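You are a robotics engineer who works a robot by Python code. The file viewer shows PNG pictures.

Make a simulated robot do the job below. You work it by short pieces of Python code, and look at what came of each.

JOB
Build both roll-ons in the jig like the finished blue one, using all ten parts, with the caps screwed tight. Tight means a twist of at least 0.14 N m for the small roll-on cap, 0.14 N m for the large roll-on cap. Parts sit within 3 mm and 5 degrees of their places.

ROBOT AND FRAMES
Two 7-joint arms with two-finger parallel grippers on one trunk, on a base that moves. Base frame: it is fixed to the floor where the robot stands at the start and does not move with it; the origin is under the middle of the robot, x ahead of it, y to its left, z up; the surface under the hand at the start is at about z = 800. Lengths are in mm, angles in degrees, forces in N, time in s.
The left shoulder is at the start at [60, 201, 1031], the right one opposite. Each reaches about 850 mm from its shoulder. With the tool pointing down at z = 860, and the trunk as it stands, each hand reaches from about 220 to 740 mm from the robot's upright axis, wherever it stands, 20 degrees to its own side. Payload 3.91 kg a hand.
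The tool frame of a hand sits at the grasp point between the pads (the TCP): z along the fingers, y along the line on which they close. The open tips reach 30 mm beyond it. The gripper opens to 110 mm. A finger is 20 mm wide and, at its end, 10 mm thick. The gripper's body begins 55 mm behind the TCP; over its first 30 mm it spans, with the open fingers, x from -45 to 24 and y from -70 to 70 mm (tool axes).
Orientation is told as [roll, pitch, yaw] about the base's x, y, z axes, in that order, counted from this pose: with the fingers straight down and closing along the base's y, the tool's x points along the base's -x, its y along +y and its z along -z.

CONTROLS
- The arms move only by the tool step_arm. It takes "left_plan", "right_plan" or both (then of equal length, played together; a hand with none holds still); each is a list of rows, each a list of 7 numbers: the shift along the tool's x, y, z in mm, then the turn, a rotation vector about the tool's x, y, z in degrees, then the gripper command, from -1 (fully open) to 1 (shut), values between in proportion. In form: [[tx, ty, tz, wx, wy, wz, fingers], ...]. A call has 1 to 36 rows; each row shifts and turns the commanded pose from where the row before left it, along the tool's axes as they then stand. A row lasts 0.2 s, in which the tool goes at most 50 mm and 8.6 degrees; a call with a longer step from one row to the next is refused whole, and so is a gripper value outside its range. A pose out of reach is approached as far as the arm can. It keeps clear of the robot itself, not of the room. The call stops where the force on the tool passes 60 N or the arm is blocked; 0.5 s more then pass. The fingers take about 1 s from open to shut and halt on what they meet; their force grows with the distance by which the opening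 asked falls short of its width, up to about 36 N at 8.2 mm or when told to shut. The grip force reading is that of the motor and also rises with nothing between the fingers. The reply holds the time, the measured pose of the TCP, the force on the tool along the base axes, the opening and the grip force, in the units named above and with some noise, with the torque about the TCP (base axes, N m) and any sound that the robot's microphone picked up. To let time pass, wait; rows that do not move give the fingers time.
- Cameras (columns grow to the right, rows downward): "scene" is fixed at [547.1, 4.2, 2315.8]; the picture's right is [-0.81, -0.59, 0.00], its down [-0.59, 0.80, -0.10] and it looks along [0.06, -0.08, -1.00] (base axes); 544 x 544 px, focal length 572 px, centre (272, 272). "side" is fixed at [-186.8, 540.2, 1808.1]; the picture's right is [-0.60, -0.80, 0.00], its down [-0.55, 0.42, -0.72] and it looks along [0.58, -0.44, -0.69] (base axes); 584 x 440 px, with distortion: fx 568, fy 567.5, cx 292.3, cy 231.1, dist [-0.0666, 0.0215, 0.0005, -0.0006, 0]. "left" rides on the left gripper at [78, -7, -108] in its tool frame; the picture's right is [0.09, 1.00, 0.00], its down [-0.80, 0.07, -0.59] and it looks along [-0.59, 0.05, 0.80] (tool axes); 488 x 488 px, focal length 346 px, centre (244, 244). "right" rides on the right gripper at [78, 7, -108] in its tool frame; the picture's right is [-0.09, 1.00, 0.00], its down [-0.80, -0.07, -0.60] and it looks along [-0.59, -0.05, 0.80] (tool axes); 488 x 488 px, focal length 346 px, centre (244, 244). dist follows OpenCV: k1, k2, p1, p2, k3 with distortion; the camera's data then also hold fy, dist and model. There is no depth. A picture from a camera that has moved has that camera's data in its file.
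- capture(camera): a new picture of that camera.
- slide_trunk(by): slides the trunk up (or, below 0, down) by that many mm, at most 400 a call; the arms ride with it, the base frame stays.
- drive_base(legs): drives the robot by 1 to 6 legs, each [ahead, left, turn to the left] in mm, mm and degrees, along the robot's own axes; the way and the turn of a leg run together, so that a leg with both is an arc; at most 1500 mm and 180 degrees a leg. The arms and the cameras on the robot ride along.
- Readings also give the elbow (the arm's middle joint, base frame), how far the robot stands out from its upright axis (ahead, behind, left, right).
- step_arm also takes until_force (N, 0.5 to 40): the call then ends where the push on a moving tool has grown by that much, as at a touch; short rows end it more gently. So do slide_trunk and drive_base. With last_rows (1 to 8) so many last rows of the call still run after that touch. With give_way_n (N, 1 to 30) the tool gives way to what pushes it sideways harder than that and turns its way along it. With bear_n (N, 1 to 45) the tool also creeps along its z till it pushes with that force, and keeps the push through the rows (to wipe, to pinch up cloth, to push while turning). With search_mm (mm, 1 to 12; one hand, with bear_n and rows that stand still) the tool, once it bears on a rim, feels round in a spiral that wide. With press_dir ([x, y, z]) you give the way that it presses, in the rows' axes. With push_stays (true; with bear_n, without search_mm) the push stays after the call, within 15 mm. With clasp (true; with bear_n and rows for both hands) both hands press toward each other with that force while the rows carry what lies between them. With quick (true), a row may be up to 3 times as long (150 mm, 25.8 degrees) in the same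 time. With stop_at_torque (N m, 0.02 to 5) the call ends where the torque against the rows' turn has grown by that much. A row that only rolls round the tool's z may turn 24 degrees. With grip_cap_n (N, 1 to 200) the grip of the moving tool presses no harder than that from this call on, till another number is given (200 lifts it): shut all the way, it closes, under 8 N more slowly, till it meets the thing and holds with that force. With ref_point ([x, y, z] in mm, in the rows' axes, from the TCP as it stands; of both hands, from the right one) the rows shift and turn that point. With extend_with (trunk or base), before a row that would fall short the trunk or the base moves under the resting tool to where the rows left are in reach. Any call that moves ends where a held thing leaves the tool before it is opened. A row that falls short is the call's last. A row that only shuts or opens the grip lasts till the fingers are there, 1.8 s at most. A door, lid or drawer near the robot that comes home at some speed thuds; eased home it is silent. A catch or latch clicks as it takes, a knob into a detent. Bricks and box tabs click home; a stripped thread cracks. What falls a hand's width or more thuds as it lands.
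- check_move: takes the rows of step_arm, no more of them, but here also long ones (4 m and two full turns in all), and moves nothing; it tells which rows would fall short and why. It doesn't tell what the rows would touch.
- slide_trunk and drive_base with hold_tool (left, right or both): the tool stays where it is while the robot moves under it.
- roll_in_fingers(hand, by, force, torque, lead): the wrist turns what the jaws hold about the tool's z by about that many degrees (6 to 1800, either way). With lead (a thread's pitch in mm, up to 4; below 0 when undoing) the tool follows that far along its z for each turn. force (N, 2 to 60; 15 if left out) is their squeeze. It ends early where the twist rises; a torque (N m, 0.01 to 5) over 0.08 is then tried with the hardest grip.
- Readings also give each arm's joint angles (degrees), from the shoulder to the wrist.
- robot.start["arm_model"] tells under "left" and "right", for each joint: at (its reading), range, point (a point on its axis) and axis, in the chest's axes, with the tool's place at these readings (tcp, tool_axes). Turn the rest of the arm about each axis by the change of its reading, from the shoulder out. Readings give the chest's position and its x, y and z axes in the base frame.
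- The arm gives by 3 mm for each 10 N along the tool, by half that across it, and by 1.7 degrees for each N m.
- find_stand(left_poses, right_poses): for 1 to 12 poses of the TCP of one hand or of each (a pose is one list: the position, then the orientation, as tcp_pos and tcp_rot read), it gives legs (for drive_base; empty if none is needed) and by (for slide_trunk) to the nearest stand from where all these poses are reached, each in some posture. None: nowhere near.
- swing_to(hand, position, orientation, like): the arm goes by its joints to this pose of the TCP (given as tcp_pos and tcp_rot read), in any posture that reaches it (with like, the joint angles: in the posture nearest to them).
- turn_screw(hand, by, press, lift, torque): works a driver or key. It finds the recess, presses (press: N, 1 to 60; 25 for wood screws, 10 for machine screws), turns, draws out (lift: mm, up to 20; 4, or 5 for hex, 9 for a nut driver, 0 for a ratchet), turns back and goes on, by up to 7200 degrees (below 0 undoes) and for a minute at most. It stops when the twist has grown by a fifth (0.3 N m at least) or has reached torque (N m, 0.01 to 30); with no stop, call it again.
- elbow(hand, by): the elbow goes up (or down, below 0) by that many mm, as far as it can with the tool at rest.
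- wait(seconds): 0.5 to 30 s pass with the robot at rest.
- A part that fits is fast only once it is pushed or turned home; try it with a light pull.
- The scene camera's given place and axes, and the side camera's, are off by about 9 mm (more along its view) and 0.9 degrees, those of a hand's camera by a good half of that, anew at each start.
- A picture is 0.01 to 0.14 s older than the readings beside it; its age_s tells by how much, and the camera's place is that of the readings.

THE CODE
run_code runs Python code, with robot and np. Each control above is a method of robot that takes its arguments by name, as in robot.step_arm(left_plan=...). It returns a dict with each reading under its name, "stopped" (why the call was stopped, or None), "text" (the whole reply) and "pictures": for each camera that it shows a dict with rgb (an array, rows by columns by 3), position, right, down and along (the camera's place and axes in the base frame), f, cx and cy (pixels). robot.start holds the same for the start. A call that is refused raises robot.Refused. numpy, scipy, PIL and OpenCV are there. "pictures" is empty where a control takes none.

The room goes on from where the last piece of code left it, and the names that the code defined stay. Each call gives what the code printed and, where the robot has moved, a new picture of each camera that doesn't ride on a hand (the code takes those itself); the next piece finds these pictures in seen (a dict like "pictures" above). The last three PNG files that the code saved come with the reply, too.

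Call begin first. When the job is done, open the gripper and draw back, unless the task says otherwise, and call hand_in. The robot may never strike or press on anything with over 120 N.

Request:
begin()

```text
The code runs in /workdir/runs/start0.
time: 0.0
left_tcp_pos: [371.8, 58.5, 1138.4]
left_tcp_rot: [0.1, -0.1, 0.0]
left_contact_force: [-1.2, 0.4, -0.5]
left_moment: [-0.02, 0.02, -0.03]
left_grip_width: 110.0
left_grip_force: 0.0
left_joint angles: [-37.4, 15.8, 0.3, 89.3, -15.8, 87.6, 40.2]
left_elbow: [133.4, 259.0, 1355.8]
right_tcp_pos: [365.1, -255.5, 1142.7]
right_tcp_rot: [0.1, 0.0, -0.1]
right_contact_force: [-0.3, 0.9, 0.0]
right_moment: [0.02, -0.01, 0.0]
right_grip_width: 110.3
right_grip_force: 0.0
right_joint angles: [7.5, -0.3, 18.3, 94.4, -19.6, 89.7, 11.6]
right_elbow: [57.2, -318.6, 1350.7]
trunk travel left (down, up): [-475.0, 115.0]
robot x, y, heading: [0.6, -0.1, 0.0]
stands out: [425.0, 287.0, 334.0, 385.0]
chest position: [0.5, -0.3, 1030.1]
chest axes: [[1.0, 0.0, -0.0012], [0.0, 1.0, 0.0004], [0.0012, -0.0004, 1.0]]
at 0 s; pictures: scene, side
```

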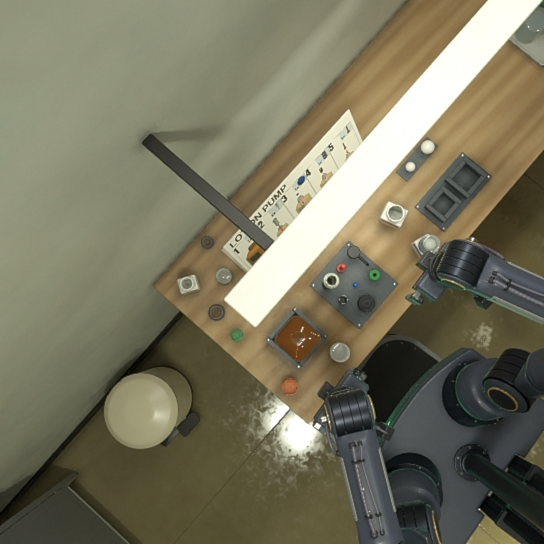

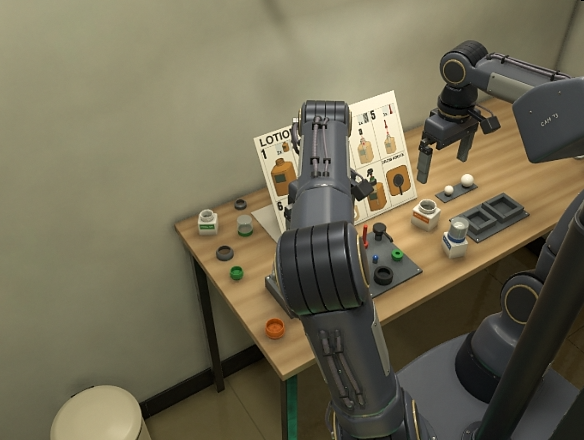

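```python
from PIL import Image
import cv2
def save(p,name,scale=2,crop=None):
    im=Image.fromarray(np.asarray(p['rgb']).astype(np.uint8))
    if crop: im=im.crop(crop)
    im=im.resize((int(im.width*scale),int(im.height*scale)),Image.LANCZOS)
    im.save(name)
print(robot.start.keys())
r=robot.capture(camera='left');print(r['text']); L=r['pictures']['left']
r=robot.capture(camera='right'); R=r['pictures']['right']
save(L,'L.png');save(R,'R.png')
print({k:v for k,v in L.items() if k!='rgb'})
save(robot.start['pictures']['scene'],'S.png',3,(140,100,544,440))
print(robot.start['arm_model'])
```

```text
dict_keys(['stopped', 'text', 'time', 'left_tcp_pos', 'left_tcp_rot', 'left_contact_force', 'left_moment', 'left_grip_width', 'left_grip_force', 'left_joint angles', 'left_elbow', 'right_tcp_pos', 'right_tcp_rot', 'right_contact_force', 'right_moment', 'right_grip_width', 'right_grip_force', 'right_joint angles', 'right_elbow', 'trunk travel left (down, up)', 'robot x, y, heading', 'stands out', 'chest position', 'chest axes', 'pictures', 'arm_model'])
taken
{'position': array([ 295.1,   51.8, 1244. ]), 'right': array([-0.0889,  0.996 ,  0.0019]), 'down': array([0.802 , 0.0705, 0.5931]), 'along': array([ 0.5907,  0.0543, -0.8051]), 'f': 346.2, 'cx': 244.0, 'cy': 244.0, 'age_s': 0.034}
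{'left': {'at': [-37.43, 15.76, 0.3, 89.27, -15.84, 87.64, 40.16], 'range': [[-129.0, 129.0], [-84.0, 118.0], [-147.0, 147.0], [2.0, 152.0], [-164.0, 164.0], [-115.0, 115.0], [-172.0, 172.0]], 'point': [[58.9, 146.6, -151.0], [58.8, 201.8, 0.2], [80.5, 219.6, 97.6], [131.3, 261.1, 325.0], [207.5, 196.8, 321.0], [369.5, 60.1, 312.6], [369.7, 60.1, 242.6]], 'axis': [[-0.0011, 0.3433, 0.9392], [0.6082, 0.7458, -0.2719], [-0.2145, -0.1754, -0.9609], [0.6121, 0.7424, -0.2721], [-0.7638, 0.6443, 0.0397], [0.6448, 0.7644, 0.0006], [-0.0016, 0.0005, 1.0]], 'slides': [False, False, False, False, False, False, False], 'tcp': [369.9, 60.0, 107.6], 'tool_axes': [[-1.0, -0.0002, -0.0016], [-0.0002, 1.0, -0.0005], [0.0016, -0.0005, -1.0]]}, 'right': {'at': [7.53, -0.33, 18.31, 94.42, -19.63, 89.7, 11.64], 'range': [[-129.0, 129.0], [-84.0, 118.0], [-147.0, 147.0], [2.0, 152.0], [-164.0, 164.0], [-115.0, 115.0], [-172.0, 172.0]], 'point': [[58.9, -145.8, -150.8], [58.8, -201.0, 0.4], [58.1, -235.6, 95.7], [56.5, -316.5, 318.0], [154.3, -296.6, 317.8], [362.2, -254.2, 317.3], [362.4, -254.2, 247.3]], 'axis': [[0.0011, 0.3425, -0.9395], [0.1307, 0.9314, 0.3397], [-0.0068, -0.3418, 0.9398], [-0.1874, 0.9236, 0.3345], [0.9799, 0.1997, -0.0023], [-0.1997, 0.9799, -0.0014], [0.0032, -0.0008, -1.0]], 'slides': [False, False, False, False, False, False, False], 'tcp': [362.8, -254.3, 112.3], 'tool_axes': [[-1.0, 0.0021, -0.0032], [0.0021, 1.0, -0.0008], [0.0032, -0.0008, -1.0]]}}
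at 0 s; pictures: L.png, R.png, S.png
```

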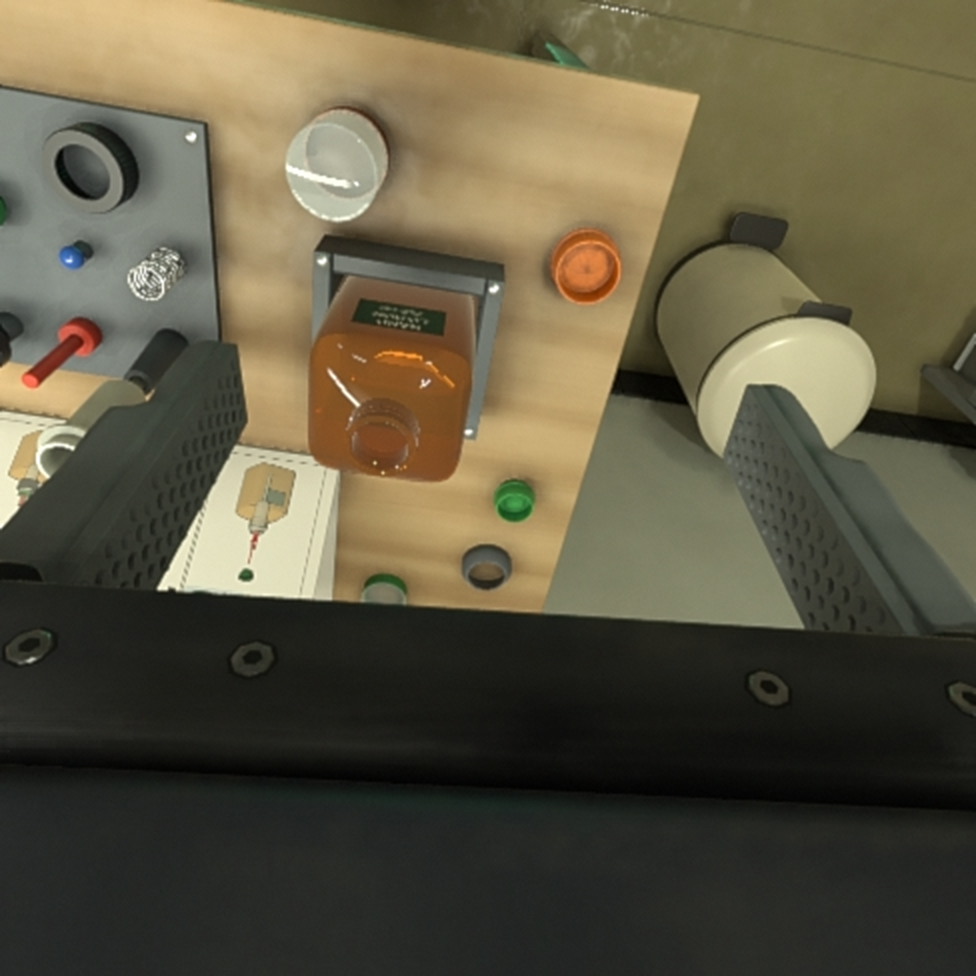

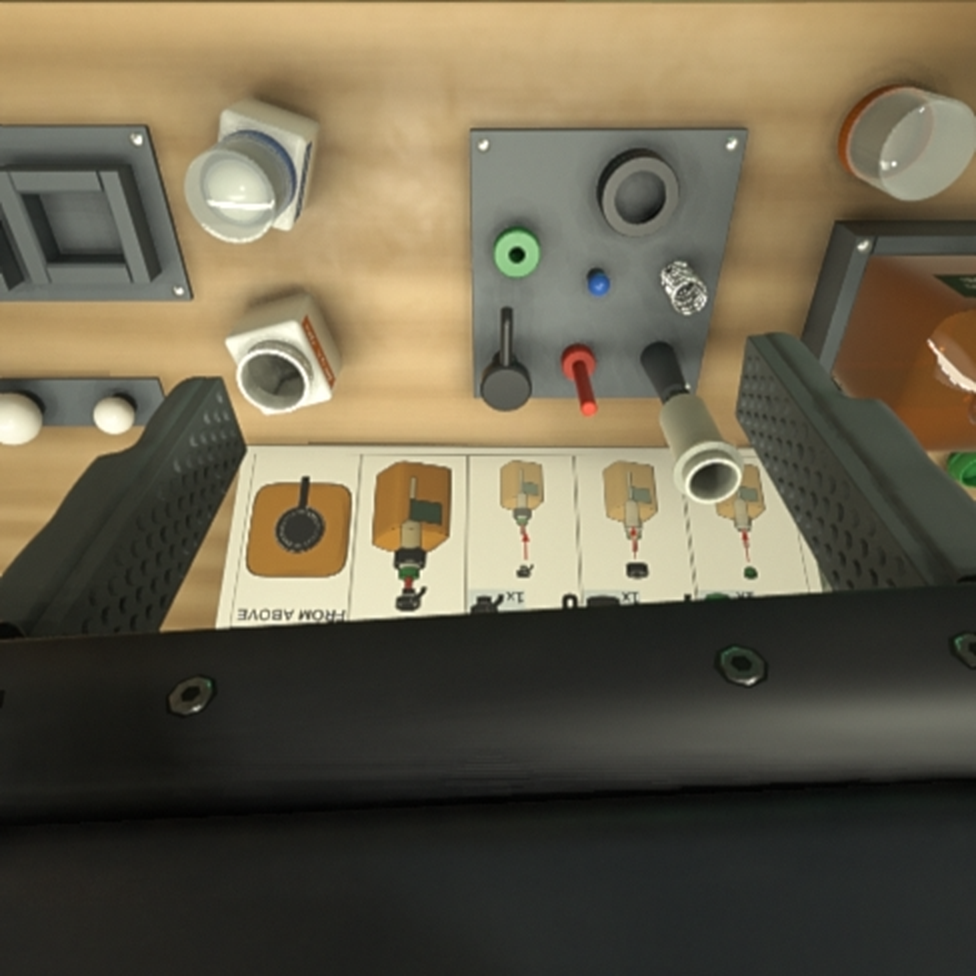

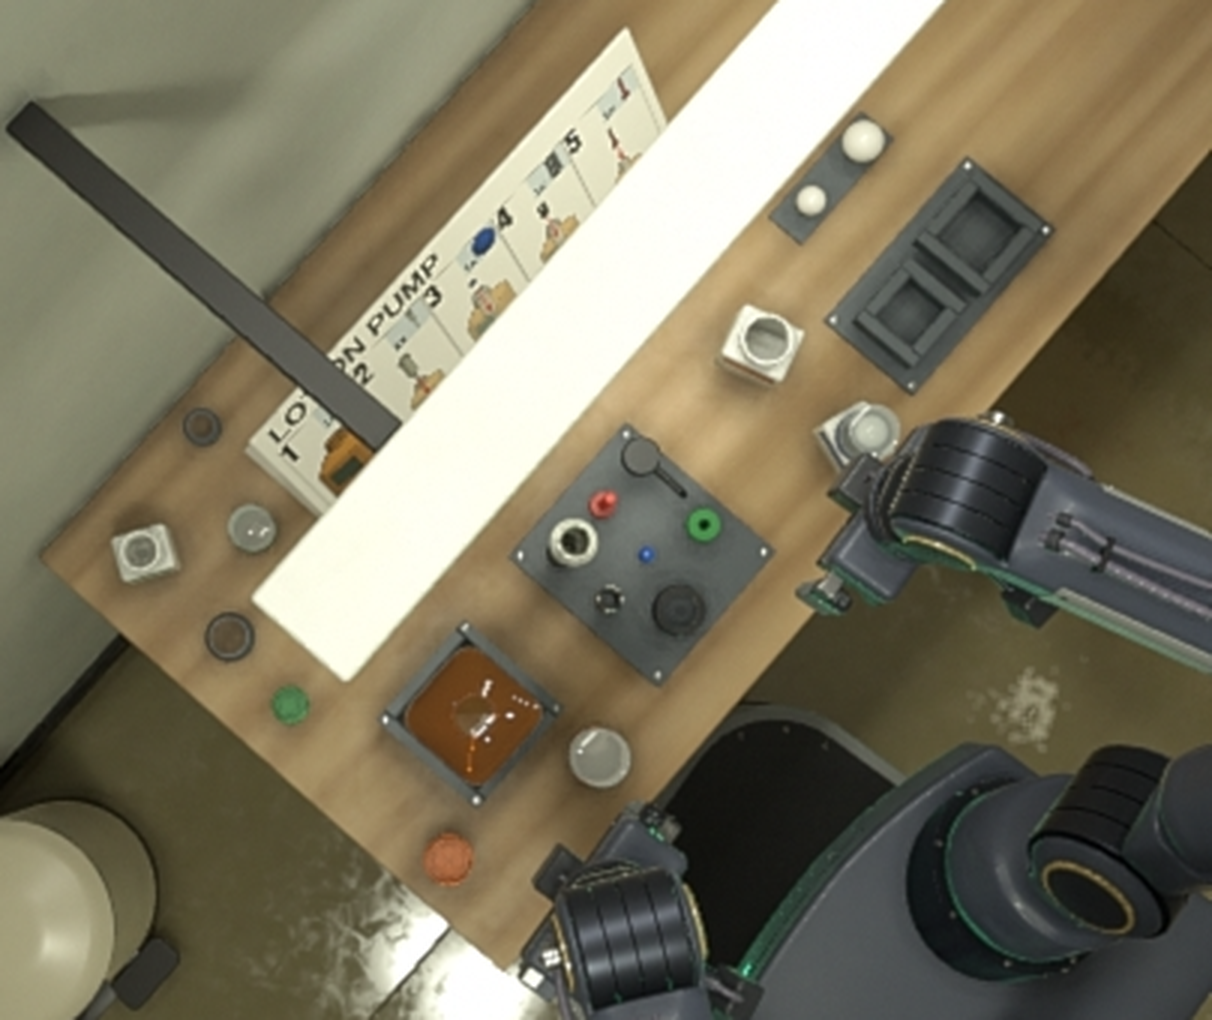

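```python
from scipy.spatial.transform import Rotation as Rot
R0=np.diag([-1.,1,-1])
def rpy2R(rpy): return Rot.from_euler('xyz',rpy,degrees=True).as_matrix()@R0
def R2rpy(R): return Rot.from_matrix(R@R0).as_euler('xyz',degrees=True)
def ray(p,u,v):
    if 'dist' in p and p['dist'] is not None:
        K=np.array([[p['f'],0,p['cx']],[0,p.get('fy',p['f']),p['cy']],[0,0,1]])
        x,y=cv2.undistortPoints(np.array([[[u,v]]],float),K,np.array(p['dist'],float))[0,0]
    else: x=(u-p['cx'])/p['f'];y=(v-p['cy'])/p['f']
    d=np.array(p['along'])+x*np.array(p['right'])+y*np.array(p['down'])
    return np.array(p['position'],float),d/np.linalg.norm(d)
def onz(p,u,v,z):
    o,d=ray(p,u,v); return o+d*(z-o[2])/d[2]
def proj(p,P):
    d=np.asarray(P,float)-p['position']
    z=d@p['along']
    return np.stack([p['cx']+p['f']*(d@p['right'])/z,p['cy']+p['f']*(d@p['down'])/z],-1)
S0=robot.start['pictures']['scene']
for n,(u,v,z) in dict(ringS=(202,426,810),botS=(143,552,850),capS=(252,528,840),ringL=(230,636,810),cupS=(290,705,815),cupL=(449,858,815),capL=(600,757,840),botL=(765,340,860),blue=(868,430,890),ballS=(811,200,815),ballL=(863,141,820),jigS=(908,310,810),jigL=(975,232,810),lotion=(475,715,930),tblcorner=(40,553,800)).items():
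    print(n,onz(S0,140+u/3,100+v/3,z).round())
save(robot.start['pictures']['side'],'S.png',3.5,(160,80,560,360))
```

```text
ringS [820. -79. 810.]
botS [789.  40. 850.]
capS [727. -32. 840.]
ringL [690.  55. 810.]
cupS [611.  73. 815.]
cupL [423.  98. 815.]
capL [370. -48. 840.]
botL [ 464. -422.  860.]
blue [ 352. -401.  890.]
ballS [ 501. -563.  815.]
ballL [ 494. -633.  820.]
jigS [ 373. -534.  810.]
jigL [ 365. -628.  810.]
lotion [482. -13. 930.]
tblcorner [870.  96. 800.]
at 0 s; pictures: S.png
```

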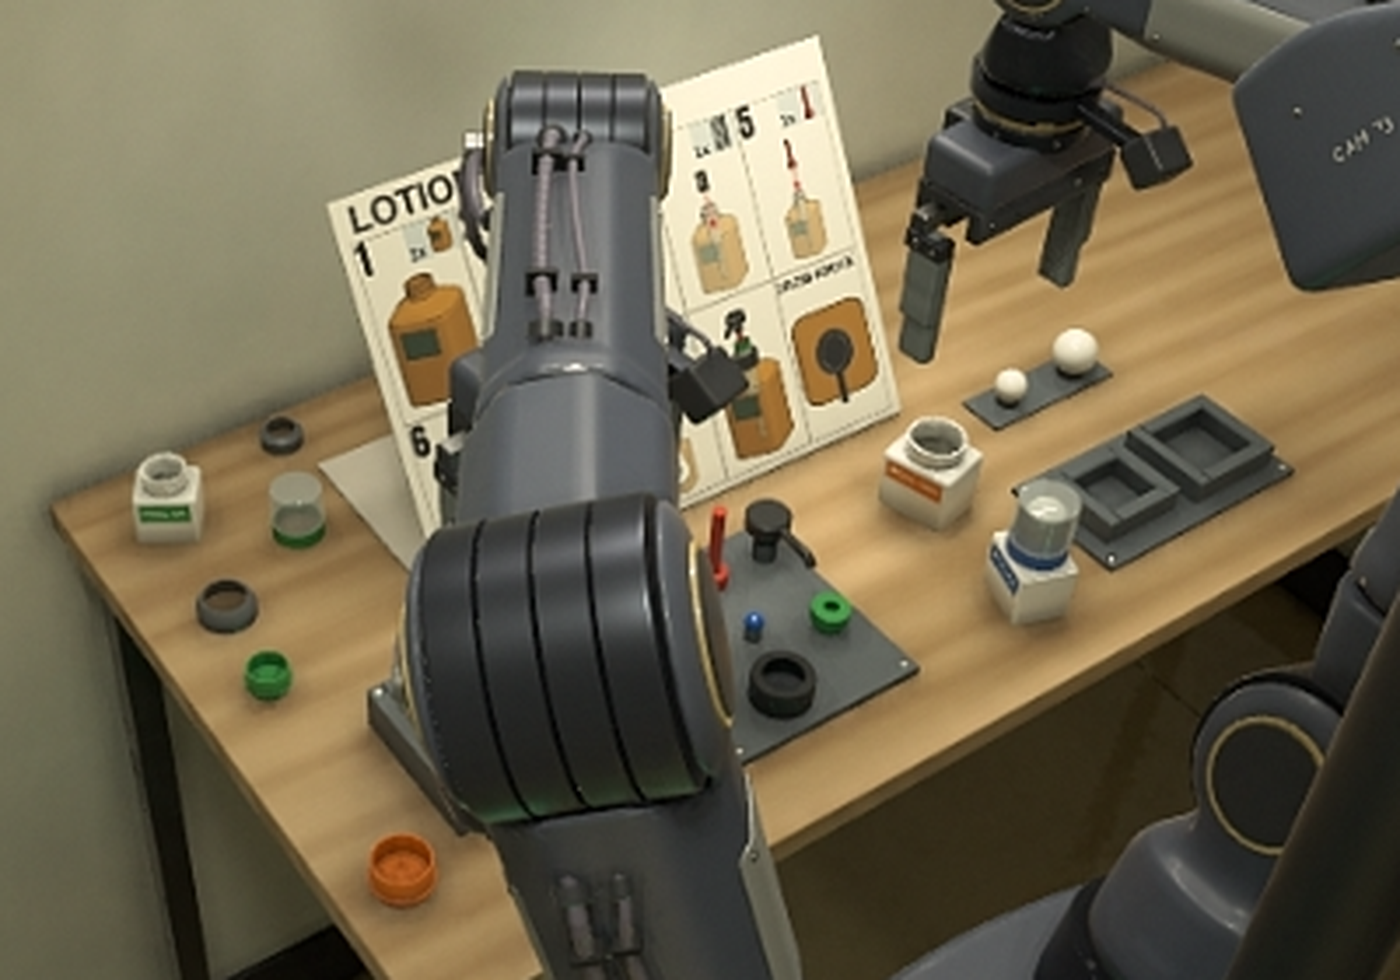

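```python
ST={'last':robot.start}
G={'left':-1.0,'right':-1.0}
def w2g(w): return float(np.clip(1-2*w/110.,-1,1))
def upd(r):
    if 'left_tcp_pos' in r: ST['last']=r
    return r
def pose(h):
    r=ST['last']; return np.array(r[h+'_tcp_pos'],float),rpy2R(r[h+'_tcp_rot'])
def brief(r,h):
    s=f"t={r['time']} pos={np.round(r[h+'_tcp_pos'],1)} rot={np.round(r[h+'_tcp_rot'],1)} F={r[h+'_contact_force']} M={r[h+'_moment']} w={r[h+'_grip_width']} gf={r[h+'_grip_force']} stop={r['stopped']}"
    known=('time','left_','right_','trunk travel','robot x','stands out','chest ')
    ex=[l for l in r['text'].split('\n') if not l.startswith(known)]
    print(s,*ex)
def mkrows(p0,Ra,p1,Rb,g,step=40,astep=8,n=None):
    rv=Rot.from_matrix(Ra.T@Rb).as_rotvec(degrees=True)
    d=np.asarray(p1,float)-p0
    if n is None: n=max(1,int(np.ceil(np.linalg.norm(d)/step)),int(np.ceil(np.linalg.norm(rv)/astep)))
    rows=[];R=Ra.copy();dR=Rot.from_rotvec(rv/n,degrees=True).as_matrix()
    for i in range(n):
        rows.append([*map(float,R.T@d/n),*map(float,rv/n),float(g)]); R=R@dR
    return rows
def asR(o):
    o=np.asarray(o,float); return o if o.shape==(3,3) else rpy2R(o)
def move(h,p=None,o=None,step=40,astep=8,quiet=False,pad=0,**kw):
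    p0,Ra=pose(h)
    p=p0 if p is None else np.asarray(p,float)
    Rb=Ra if o is None else asR(o)
    rows=mkrows(p0,Ra,p,Rb,G[h],step,astep)+[[0,0,0,0,0,0,G[h]]]*pad
    while rows:
        r=upd(robot.step_arm(**{h+'_plan':rows[:36]},**kw)); rows=rows[36:]
        if r['stopped']: break
    if not quiet or r['stopped']: brief(r,h)
    return r
def chk(h,p,o):
    p0,Ra=pose(h)
    rows=mkrows(p0,Ra,p,asR(o),G[h],60,12)
    r=robot.check_move(**{h+'_plan':rows}); print(r['text']); return r
def grip(h,w=None,g=None,n=1,**kw):
    G[h]=w2g(w) if g is None else g
    r=upd(robot.step_arm(**{h+'_plan':[[0,0,0,0,0,0,G[h]]]*n},**kw)); brief(r,h); return r
PICS={}
def cap(h,name=None,scale=2,crop=None):
    p=robot.capture(camera=h)['pictures'][h]
    p['tcp']=pose(h) if h in G else None
    if name: PICS[name]=p; save(p,name+'.png',scale,crop)
    return p
chk('right',[440,-560,1020],[0,0,0])
r=move('right',[440,-500,1060],[0,0,0]); print(r['text'])
cap('right','a1')
r=move('right',[440,-590,1000],[0,0,0])
cap('right','a2')
```

```text
every row is in reach
t=2.6 pos=[ 440.9 -499.9 1060.1] rot=[ 0.2  0.  -0.1] F=[0.9, -0.6, 0.3] M=[0.03, 0.0, 0.0] w=110.3 gf=0.0 stop=None right joints allow a turn about the tool's z of: [210.0, -150.0]
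time: 2.6
left_tcp_pos: [372.2, 58.1, 1138.3]
left_tcp_rot: [0.2, 0.0, 0.0]
left_contact_force: [0.0, -0.5, -0.3]
left_moment: [-0.02, 0.0, -0.01]
left_grip_width: 110.0
left_grip_force: 0.1
left_joint angles: [-37.4, 15.8, 0.3, 89.2, -15.8, 87.7, 40.2]
left_elbow: [133.3, 260.3, 1357.1]
right_tcp_pos: [440.9, -499.9, 1060.1]
right_tcp_rot: [0.2, 0.0, -0.1]
right_contact_force: [0.9, -0.6, 0.3]
right_moment: [0.03, 0.0, 0.0]
right_grip_width: 110.3
right_grip_force: 0.0
right_joint angles: [28.7, 20.1, 1.4, 69.0, -18.4, 81.8, -26.1]
right_elbow: [162.2, -361.7, 1308.4]
right joints allow a turn about the tool's z of: [210.0, -150.0]
trunk travel left (down, up): [-475.0, 115.0]
robot x, y, heading: [0.6, -0.1, 0.0]
stands out: [491.0, 287.0, 333.0, 570.0]
chest position: [0.9, -0.8, 1030.1]
chest axes: [[1.0, 0.0, -0.0015], [0.0, 1.0, 0.0009], [0.0015, -0.0009, 1.0]]
t=3.7 pos=[ 436.  -591.4 1000.9] rot=[ 0.1 -0.1 -0.1] F=[0.4, -0.7, 0.9] M=[-0.01, 0.02, -0.03] w=110.3 gf=0.0 stop=None right joints allow a turn about the tool's z of: [230.0, -140.0]
at 4 s; pictures: scene, side, a1.png, a2.png
```

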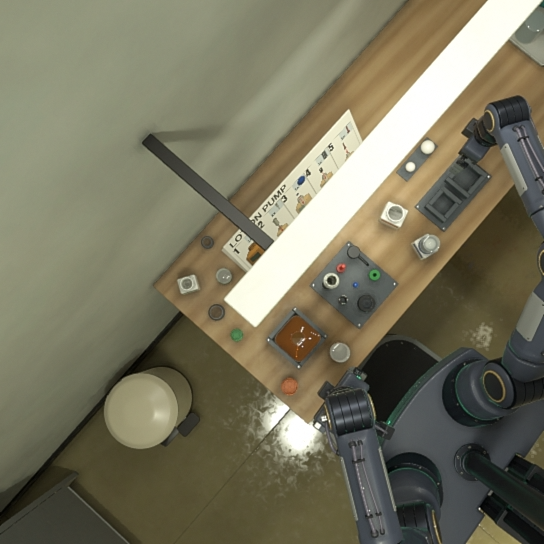

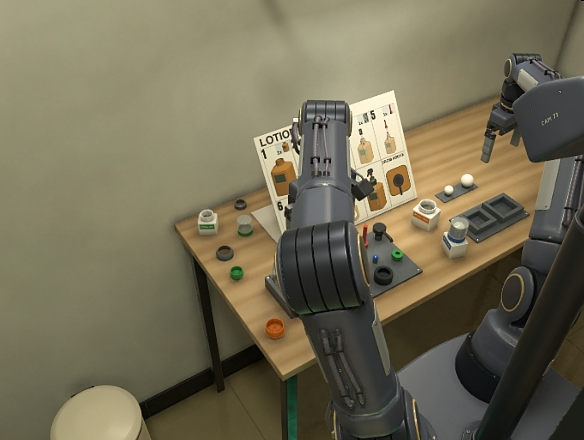

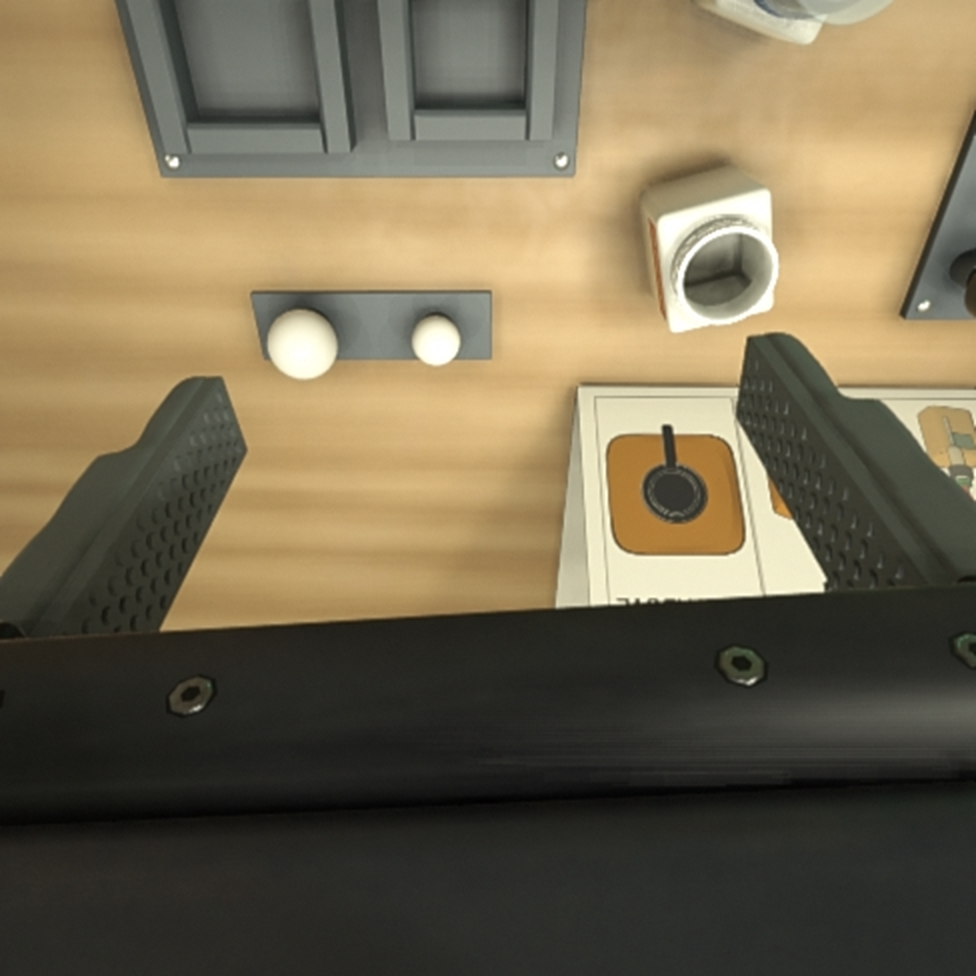

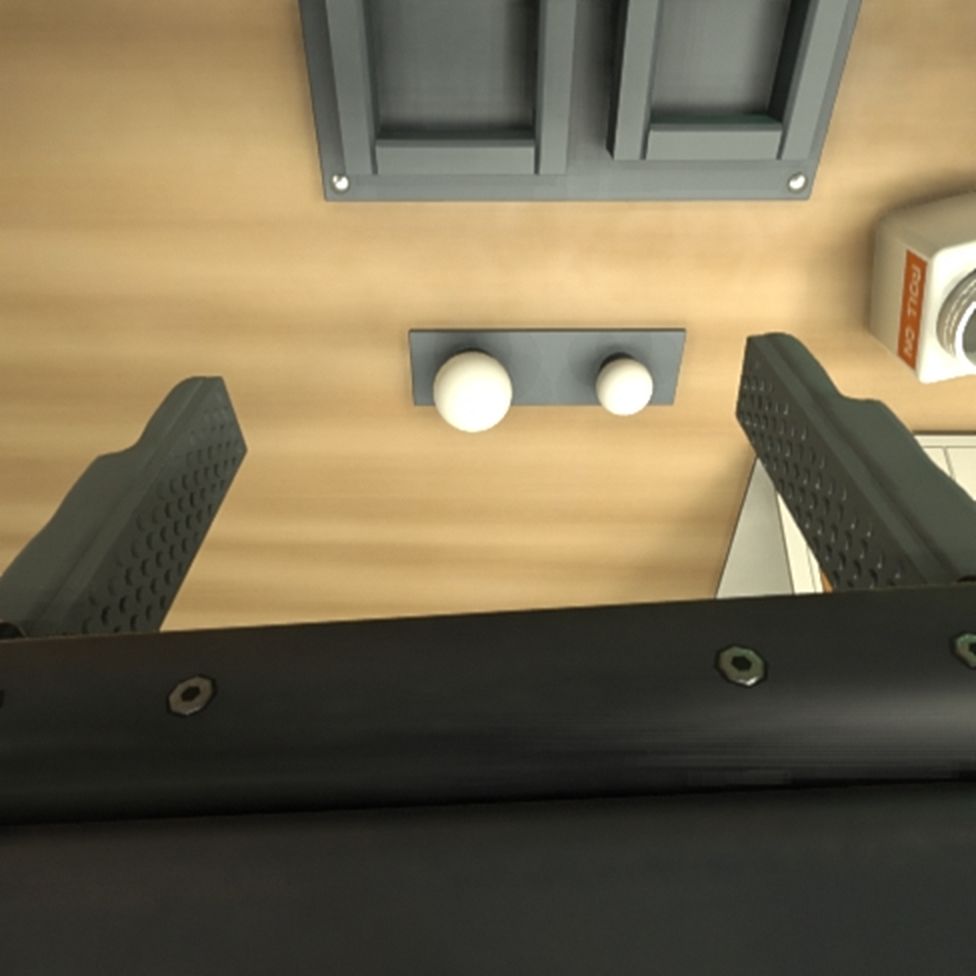

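```python
CAM={}
for h,p in (('left',L),('right',R)):
    t=np.array(robot.start[h+'_tcp_pos']);Rt=rpy2R(robot.start[h+'_tcp_rot'])
    CAM[h]=dict(p=Rt.T@(p['position']-t),R=Rt.T@np.stack([p['right'],p['down'],p['along']],1))
    print(CAM[h])
def lookpose(h,T,yaw,pitch,dist,uv=(244,170)):
    Rt=Rot.from_euler('z',yaw,degrees=True).as_matrix()@rpy2R([0,pitch,0])
    d=CAM[h]['R']@np.array([(uv[0]-244)/346.2,(uv[1]-244)/346.2,1]); d/=np.linalg.norm(d)
    return np.asarray(T,float)-Rt@(CAM[h]['p']+d*dist),Rt
r=upd(robot.wait(seconds=0.5)); brief(r,'right')
p,Rt=lookpose('right',[352,-401,850],90,-40,230)
print(p,R2rpy(Rt)); chk('right',p,Rt)
p2,Rt2=lookpose('right',[365,-580,810],0,0,260,(244,100))
print(p2); chk('right',p2,Rt2)
```

```text
{'p': array([  76.5155765 ,   -6.51544976, -105.74523851]), 'R': array([[ 8.88965485e-02, -8.03033933e-01, -5.89293936e-01],
       [ 9.96002070e-01,  7.15326023e-02,  5.28929562e-02],
       [-3.16806615e-04, -5.91575396e-01,  8.06223283e-01]])}
{'p': array([  78.01489102,    8.65076307, -107.08506468]), 'R': array([[-0.08836169, -0.80062549, -0.59269247],
       [ 0.99605439, -0.07016418, -0.05386828],
       [ 0.00163844, -0.59512337,  0.80360721]])}
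t=4.2 pos=[ 436.1 -591.2 1001. ] rot=[ 0.  -0.1 -0.1] F=[-1.1, 0.0, -0.8] M=[0.01, 0.0, -0.01] w=110.3 gf=0.1 stop=None
[ 351.90777713 -479.6158023   917.54798397] [ 6.36110936e-15 -4.00000000e+01  9.00000000e+01]
every row is in reach
[ 380.67488071 -582.72495995  955.2611419 ]
every row is in reach
at 4 s; pictures: scene, side
```

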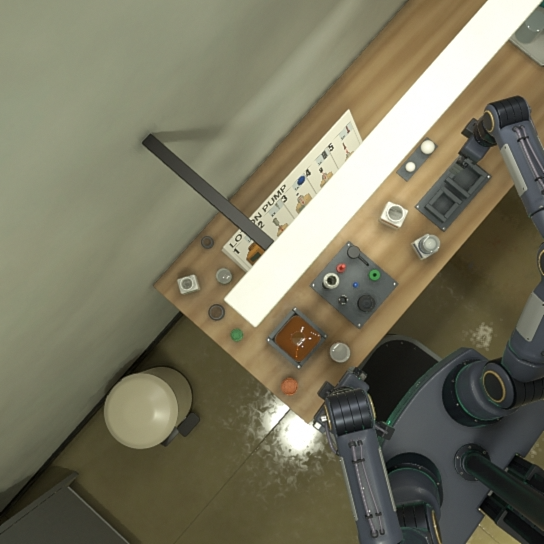

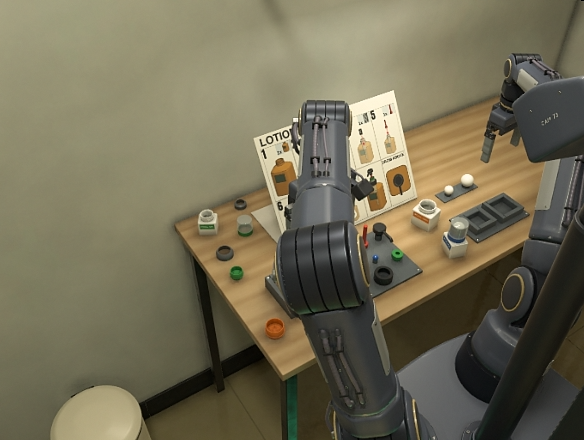

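```python
move('right',p2,Rt2); cap('right','jig1')
move('right',[370,-520,990],[0,-20,45])
move('right',p,Rt); q=cap('right','b1',4,(124,40,364,300))
def camrel(q):
    t,Rt=q['tcp']; return (Rt.T@(q['position']-t)).round(1)
print([camrel(PICS[k]) for k in PICS])
```

```text
t=5.0 pos=[ 384.5 -585.9  955.1] rot=[-0.1 -0.2 -0.2] F=[0.6, 0.6, -0.2] M=[0.05, 0.0, 0.01] w=110.3 gf=0.0 stop=None right joints allow a turn about the tool's z of: [250.0, -140.0]
t=6.8 pos=[ 368.9 -515.3  990.1] rot=[ -0.2 -19.8  45.5] F=[0.0, 0.5, -0.4] M=[-0.01, -0.01, 0.02] w=110.3 gf=0.0 stop=None right joints allow a turn about the tool's z of: [280.0, -80.0]
t=8.7 pos=[ 352.8 -479.5  917.7] rot=[  0.2 -40.2  90. ] F=[-0.5, 0.1, 0.0] M=[0.04, -0.01, -0.01] w=110.3 gf=0.1 stop=None right joints allow a turn about the tool's z of: [350.0, -80.0]
[array([  78.4,    7.5, -108.5]), array([  77. ,    9.6, -106.9]), array([  77.3,    7.8, -107.3]), array([  77.2,    7.8, -107.1])]
at 9 s; pictures: scene, side, jig1.png, b1.png
```

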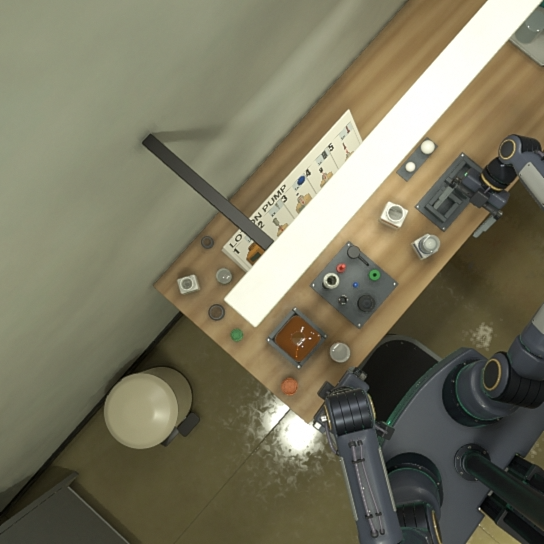

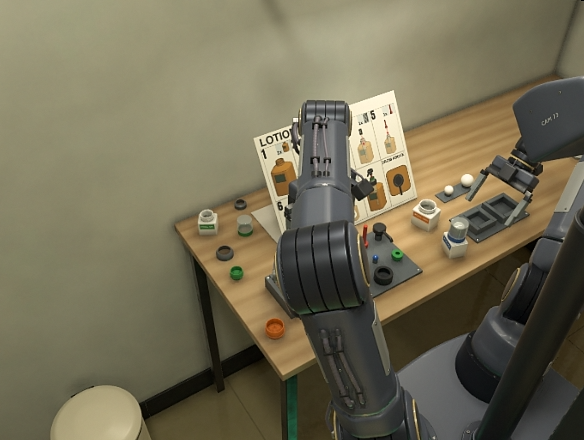

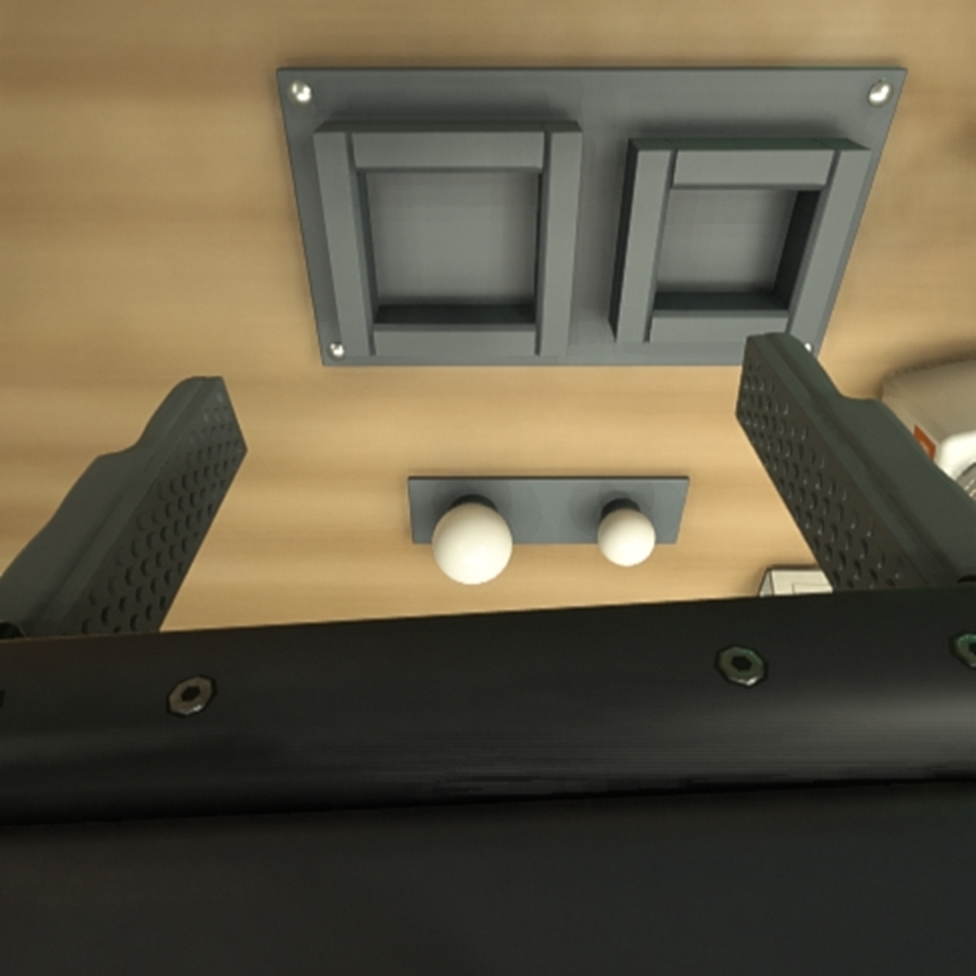

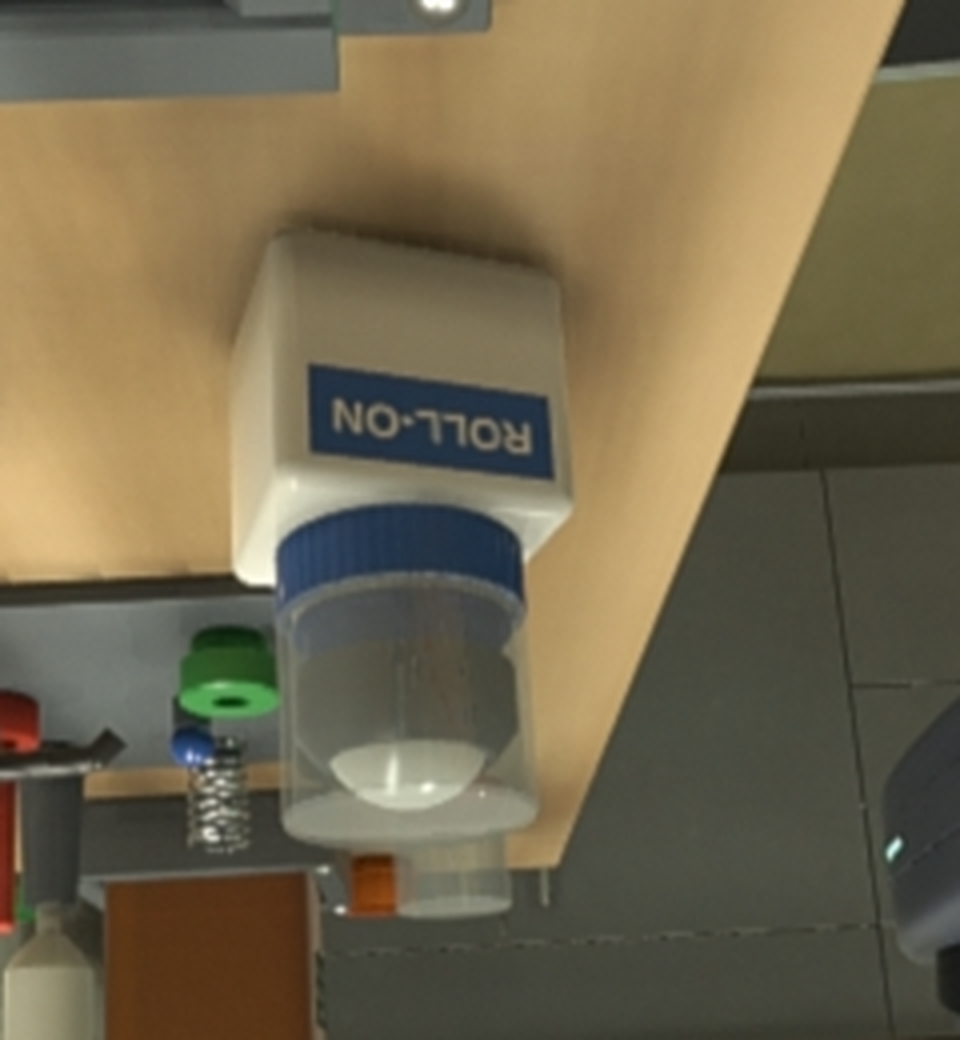

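```python
def goto(h,p=None,o=None,tol=0.5,it=3,**kw):
    p0,Ra=pose(h)
    p=p0 if p is None else np.asarray(p,float); Rb=Ra if o is None else asR(o)
    r=move(h,p,Rb,quiet=True,**kw)
    for i in range(it):
        if r['stopped']: break
        p0,Ra=pose(h)
        if np.linalg.norm(p0-p)<tol and np.linalg.norm(Rot.from_matrix(Ra.T@Rb).as_rotvec(degrees=True))<0.35: break
        r=move(h,p,Rb,quiet=True)
    brief(r,h); return r
def savef(p,name,scale=2,crop=None):
    im=Image.fromarray(np.asarray(p['rgb']).astype(np.uint8))
    if crop: im=im.crop(crop)
    im.resize((int(im.width*scale),int(im.height*scale)),Image.LANCZOS).rotate(180).save(name)
p,Rt=lookpose('right',[352,-401,862],90,-60,190,(244,190))
print(p); chk('right',p,Rt)
goto('right',p,Rt); q=cap('right','b2',4,(124,40,364,300))
r=robot.capture(camera='right'); print(r.keys())
```

```text
[ 352.59243723 -458.91084007  884.10800039]
every row is in reach
t=11.4 pos=[ 354.6 -460.2  884.9] rot=[  0.2 -60.1  90. ] F=[-0.3, -0.3, -0.7] M=[0.03, -0.01, 0.01] w=110.3 gf=0.0 stop=None right joints allow a turn about the tool's z of: [340.0, -80.0]
dict_keys(['stopped', 'text', 'taken', 'pictures'])
at 11 s; pictures: scene, side, b2.png
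```

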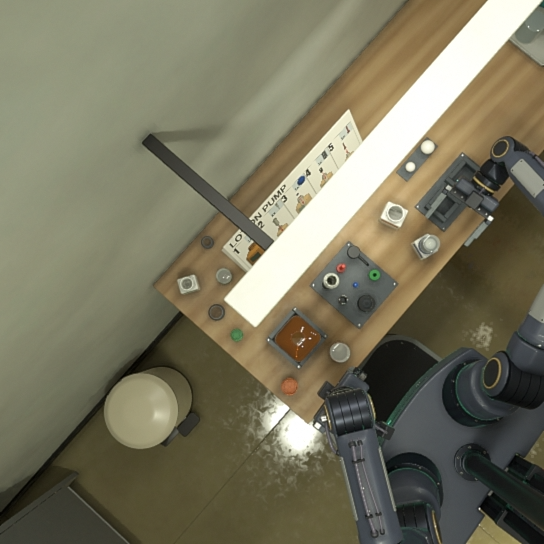

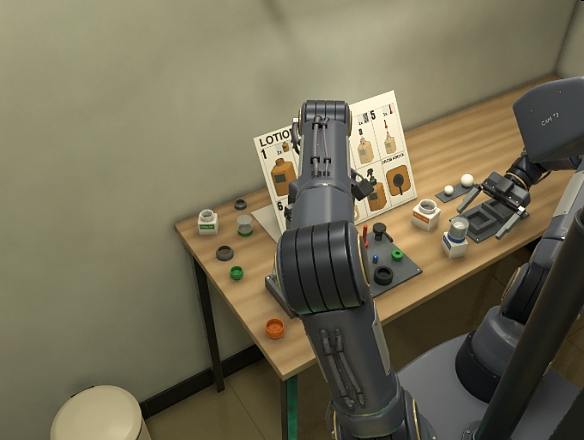

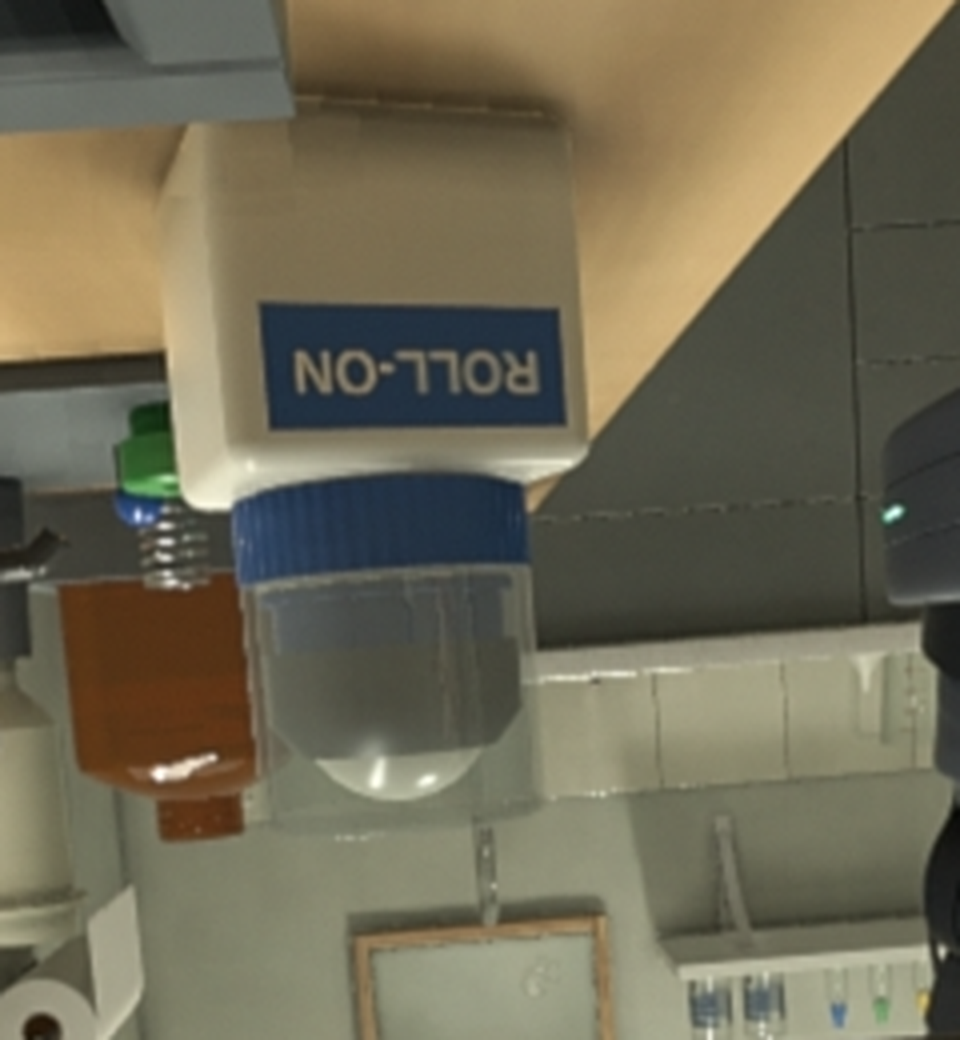

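```python
move('right',[355,-500,960],[0,-30,90])
T=[390,-560,810]
p,Rt=lookpose('right',T,90,0,270,(244,150)); print(p)
move('right',p,Rt)
for i in range(4): move('right',p,Rt)
cap('right','jig2')
for d in ([0,0,-5],[0,0,-5],[2,0,0],[2,0,0],[-2,0,0],[-2,0,0],[0,2,0],[0,2,0],[0,-2,0],[0,-2,0]):
    p0,Ra=pose('right'); r=move('right',p0+d,Ra,quiet=True); print(d,(pose('right')[0]-p0).round(1))
```

```text
t=12.7 pos=[ 354.8 -499.5  961. ] rot=[  0.  -29.9  89.7] F=[0.0, 0.5, -0.5] M=[0.0, 0.04, 0.01] w=110.3 gf=0.1 stop=None right joints allow a turn about the tool's z of: [350.0, -40.0]
[ 389.57831876 -579.77984847  954.41817522]
t=13.8 pos=[ 390.3 -579.8  953.8] rot=[-0.1 -0.2 90.2] F=[-0.9, -0.8, 0.4] M=[0.03, -0.04, 0.02] w=110.3 gf=0.0 stop=None right joints allow a turn about the tool's z of: [340.0, -50.0]
t=14.3 pos=[ 387.9 -577.7  955.1] rot=[ 0.4  0.3 90.2] F=[0.3, 0.2, -0.2] M=[0.03, 0.0, -0.01] w=110.3 gf=0.1 stop=None right joints allow a turn about the tool's z of: [340.0, -50.0]
t=14.9 pos=[ 389.6 -580.5  954.4] rot=[ 0.  -0.1 89.7] F=[-0.2, -0.2, 0.0] M=[-0.01, 0.01, -0.01] w=110.3 gf=0.1 stop=None right joints allow a turn about the tool's z of: [340.0, -50.0]
t=15.6 pos=[ 390.8 -578.6  953.9] rot=[-0.3  0.2 90.2] F=[0.5, -0.9, -0.7] M=[0.01, 0.02, 0.01] w=110.3 gf=0.1 stop=None right joints allow a turn about the tool's z of: [340.0, -50.0]
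t=16.1 pos=[ 389.4 -581.9  952.6] rot=[ 0.  -0.1 89.7] F=[0.3, -0.1, 0.2] M=[0.0, 0.0, -0.03] w=110.3 gf=0.0 stop=None right joints allow a turn about the tool's z of: [340.0, -50.0]
[0, 0, -5] [-0.7  1.  -3.5]
[0, 0, -5] [ 1.8  0.9 -4.5]
[2, 0, 0] [ 1.9 -0.7 -1.8]
[2, 0, 0] [0.3 0.7 0.7]
[-2, 0, 0] [-1.5  0.7 -0.3]
[-2, 0, 0] [-2.4 -1.4 -0.1]
[0, 2, 0] [-0.6  2.1  0.6]
[0, 2, 0] [ 1.1  2.5 -0.5]
[0, -2, 0] [ 1.  -3.1 -1.3]
[0, -2, 0] [-2.4 -1.2  0.4]
at 21 s; pictures: scene, side, jig2.png
```

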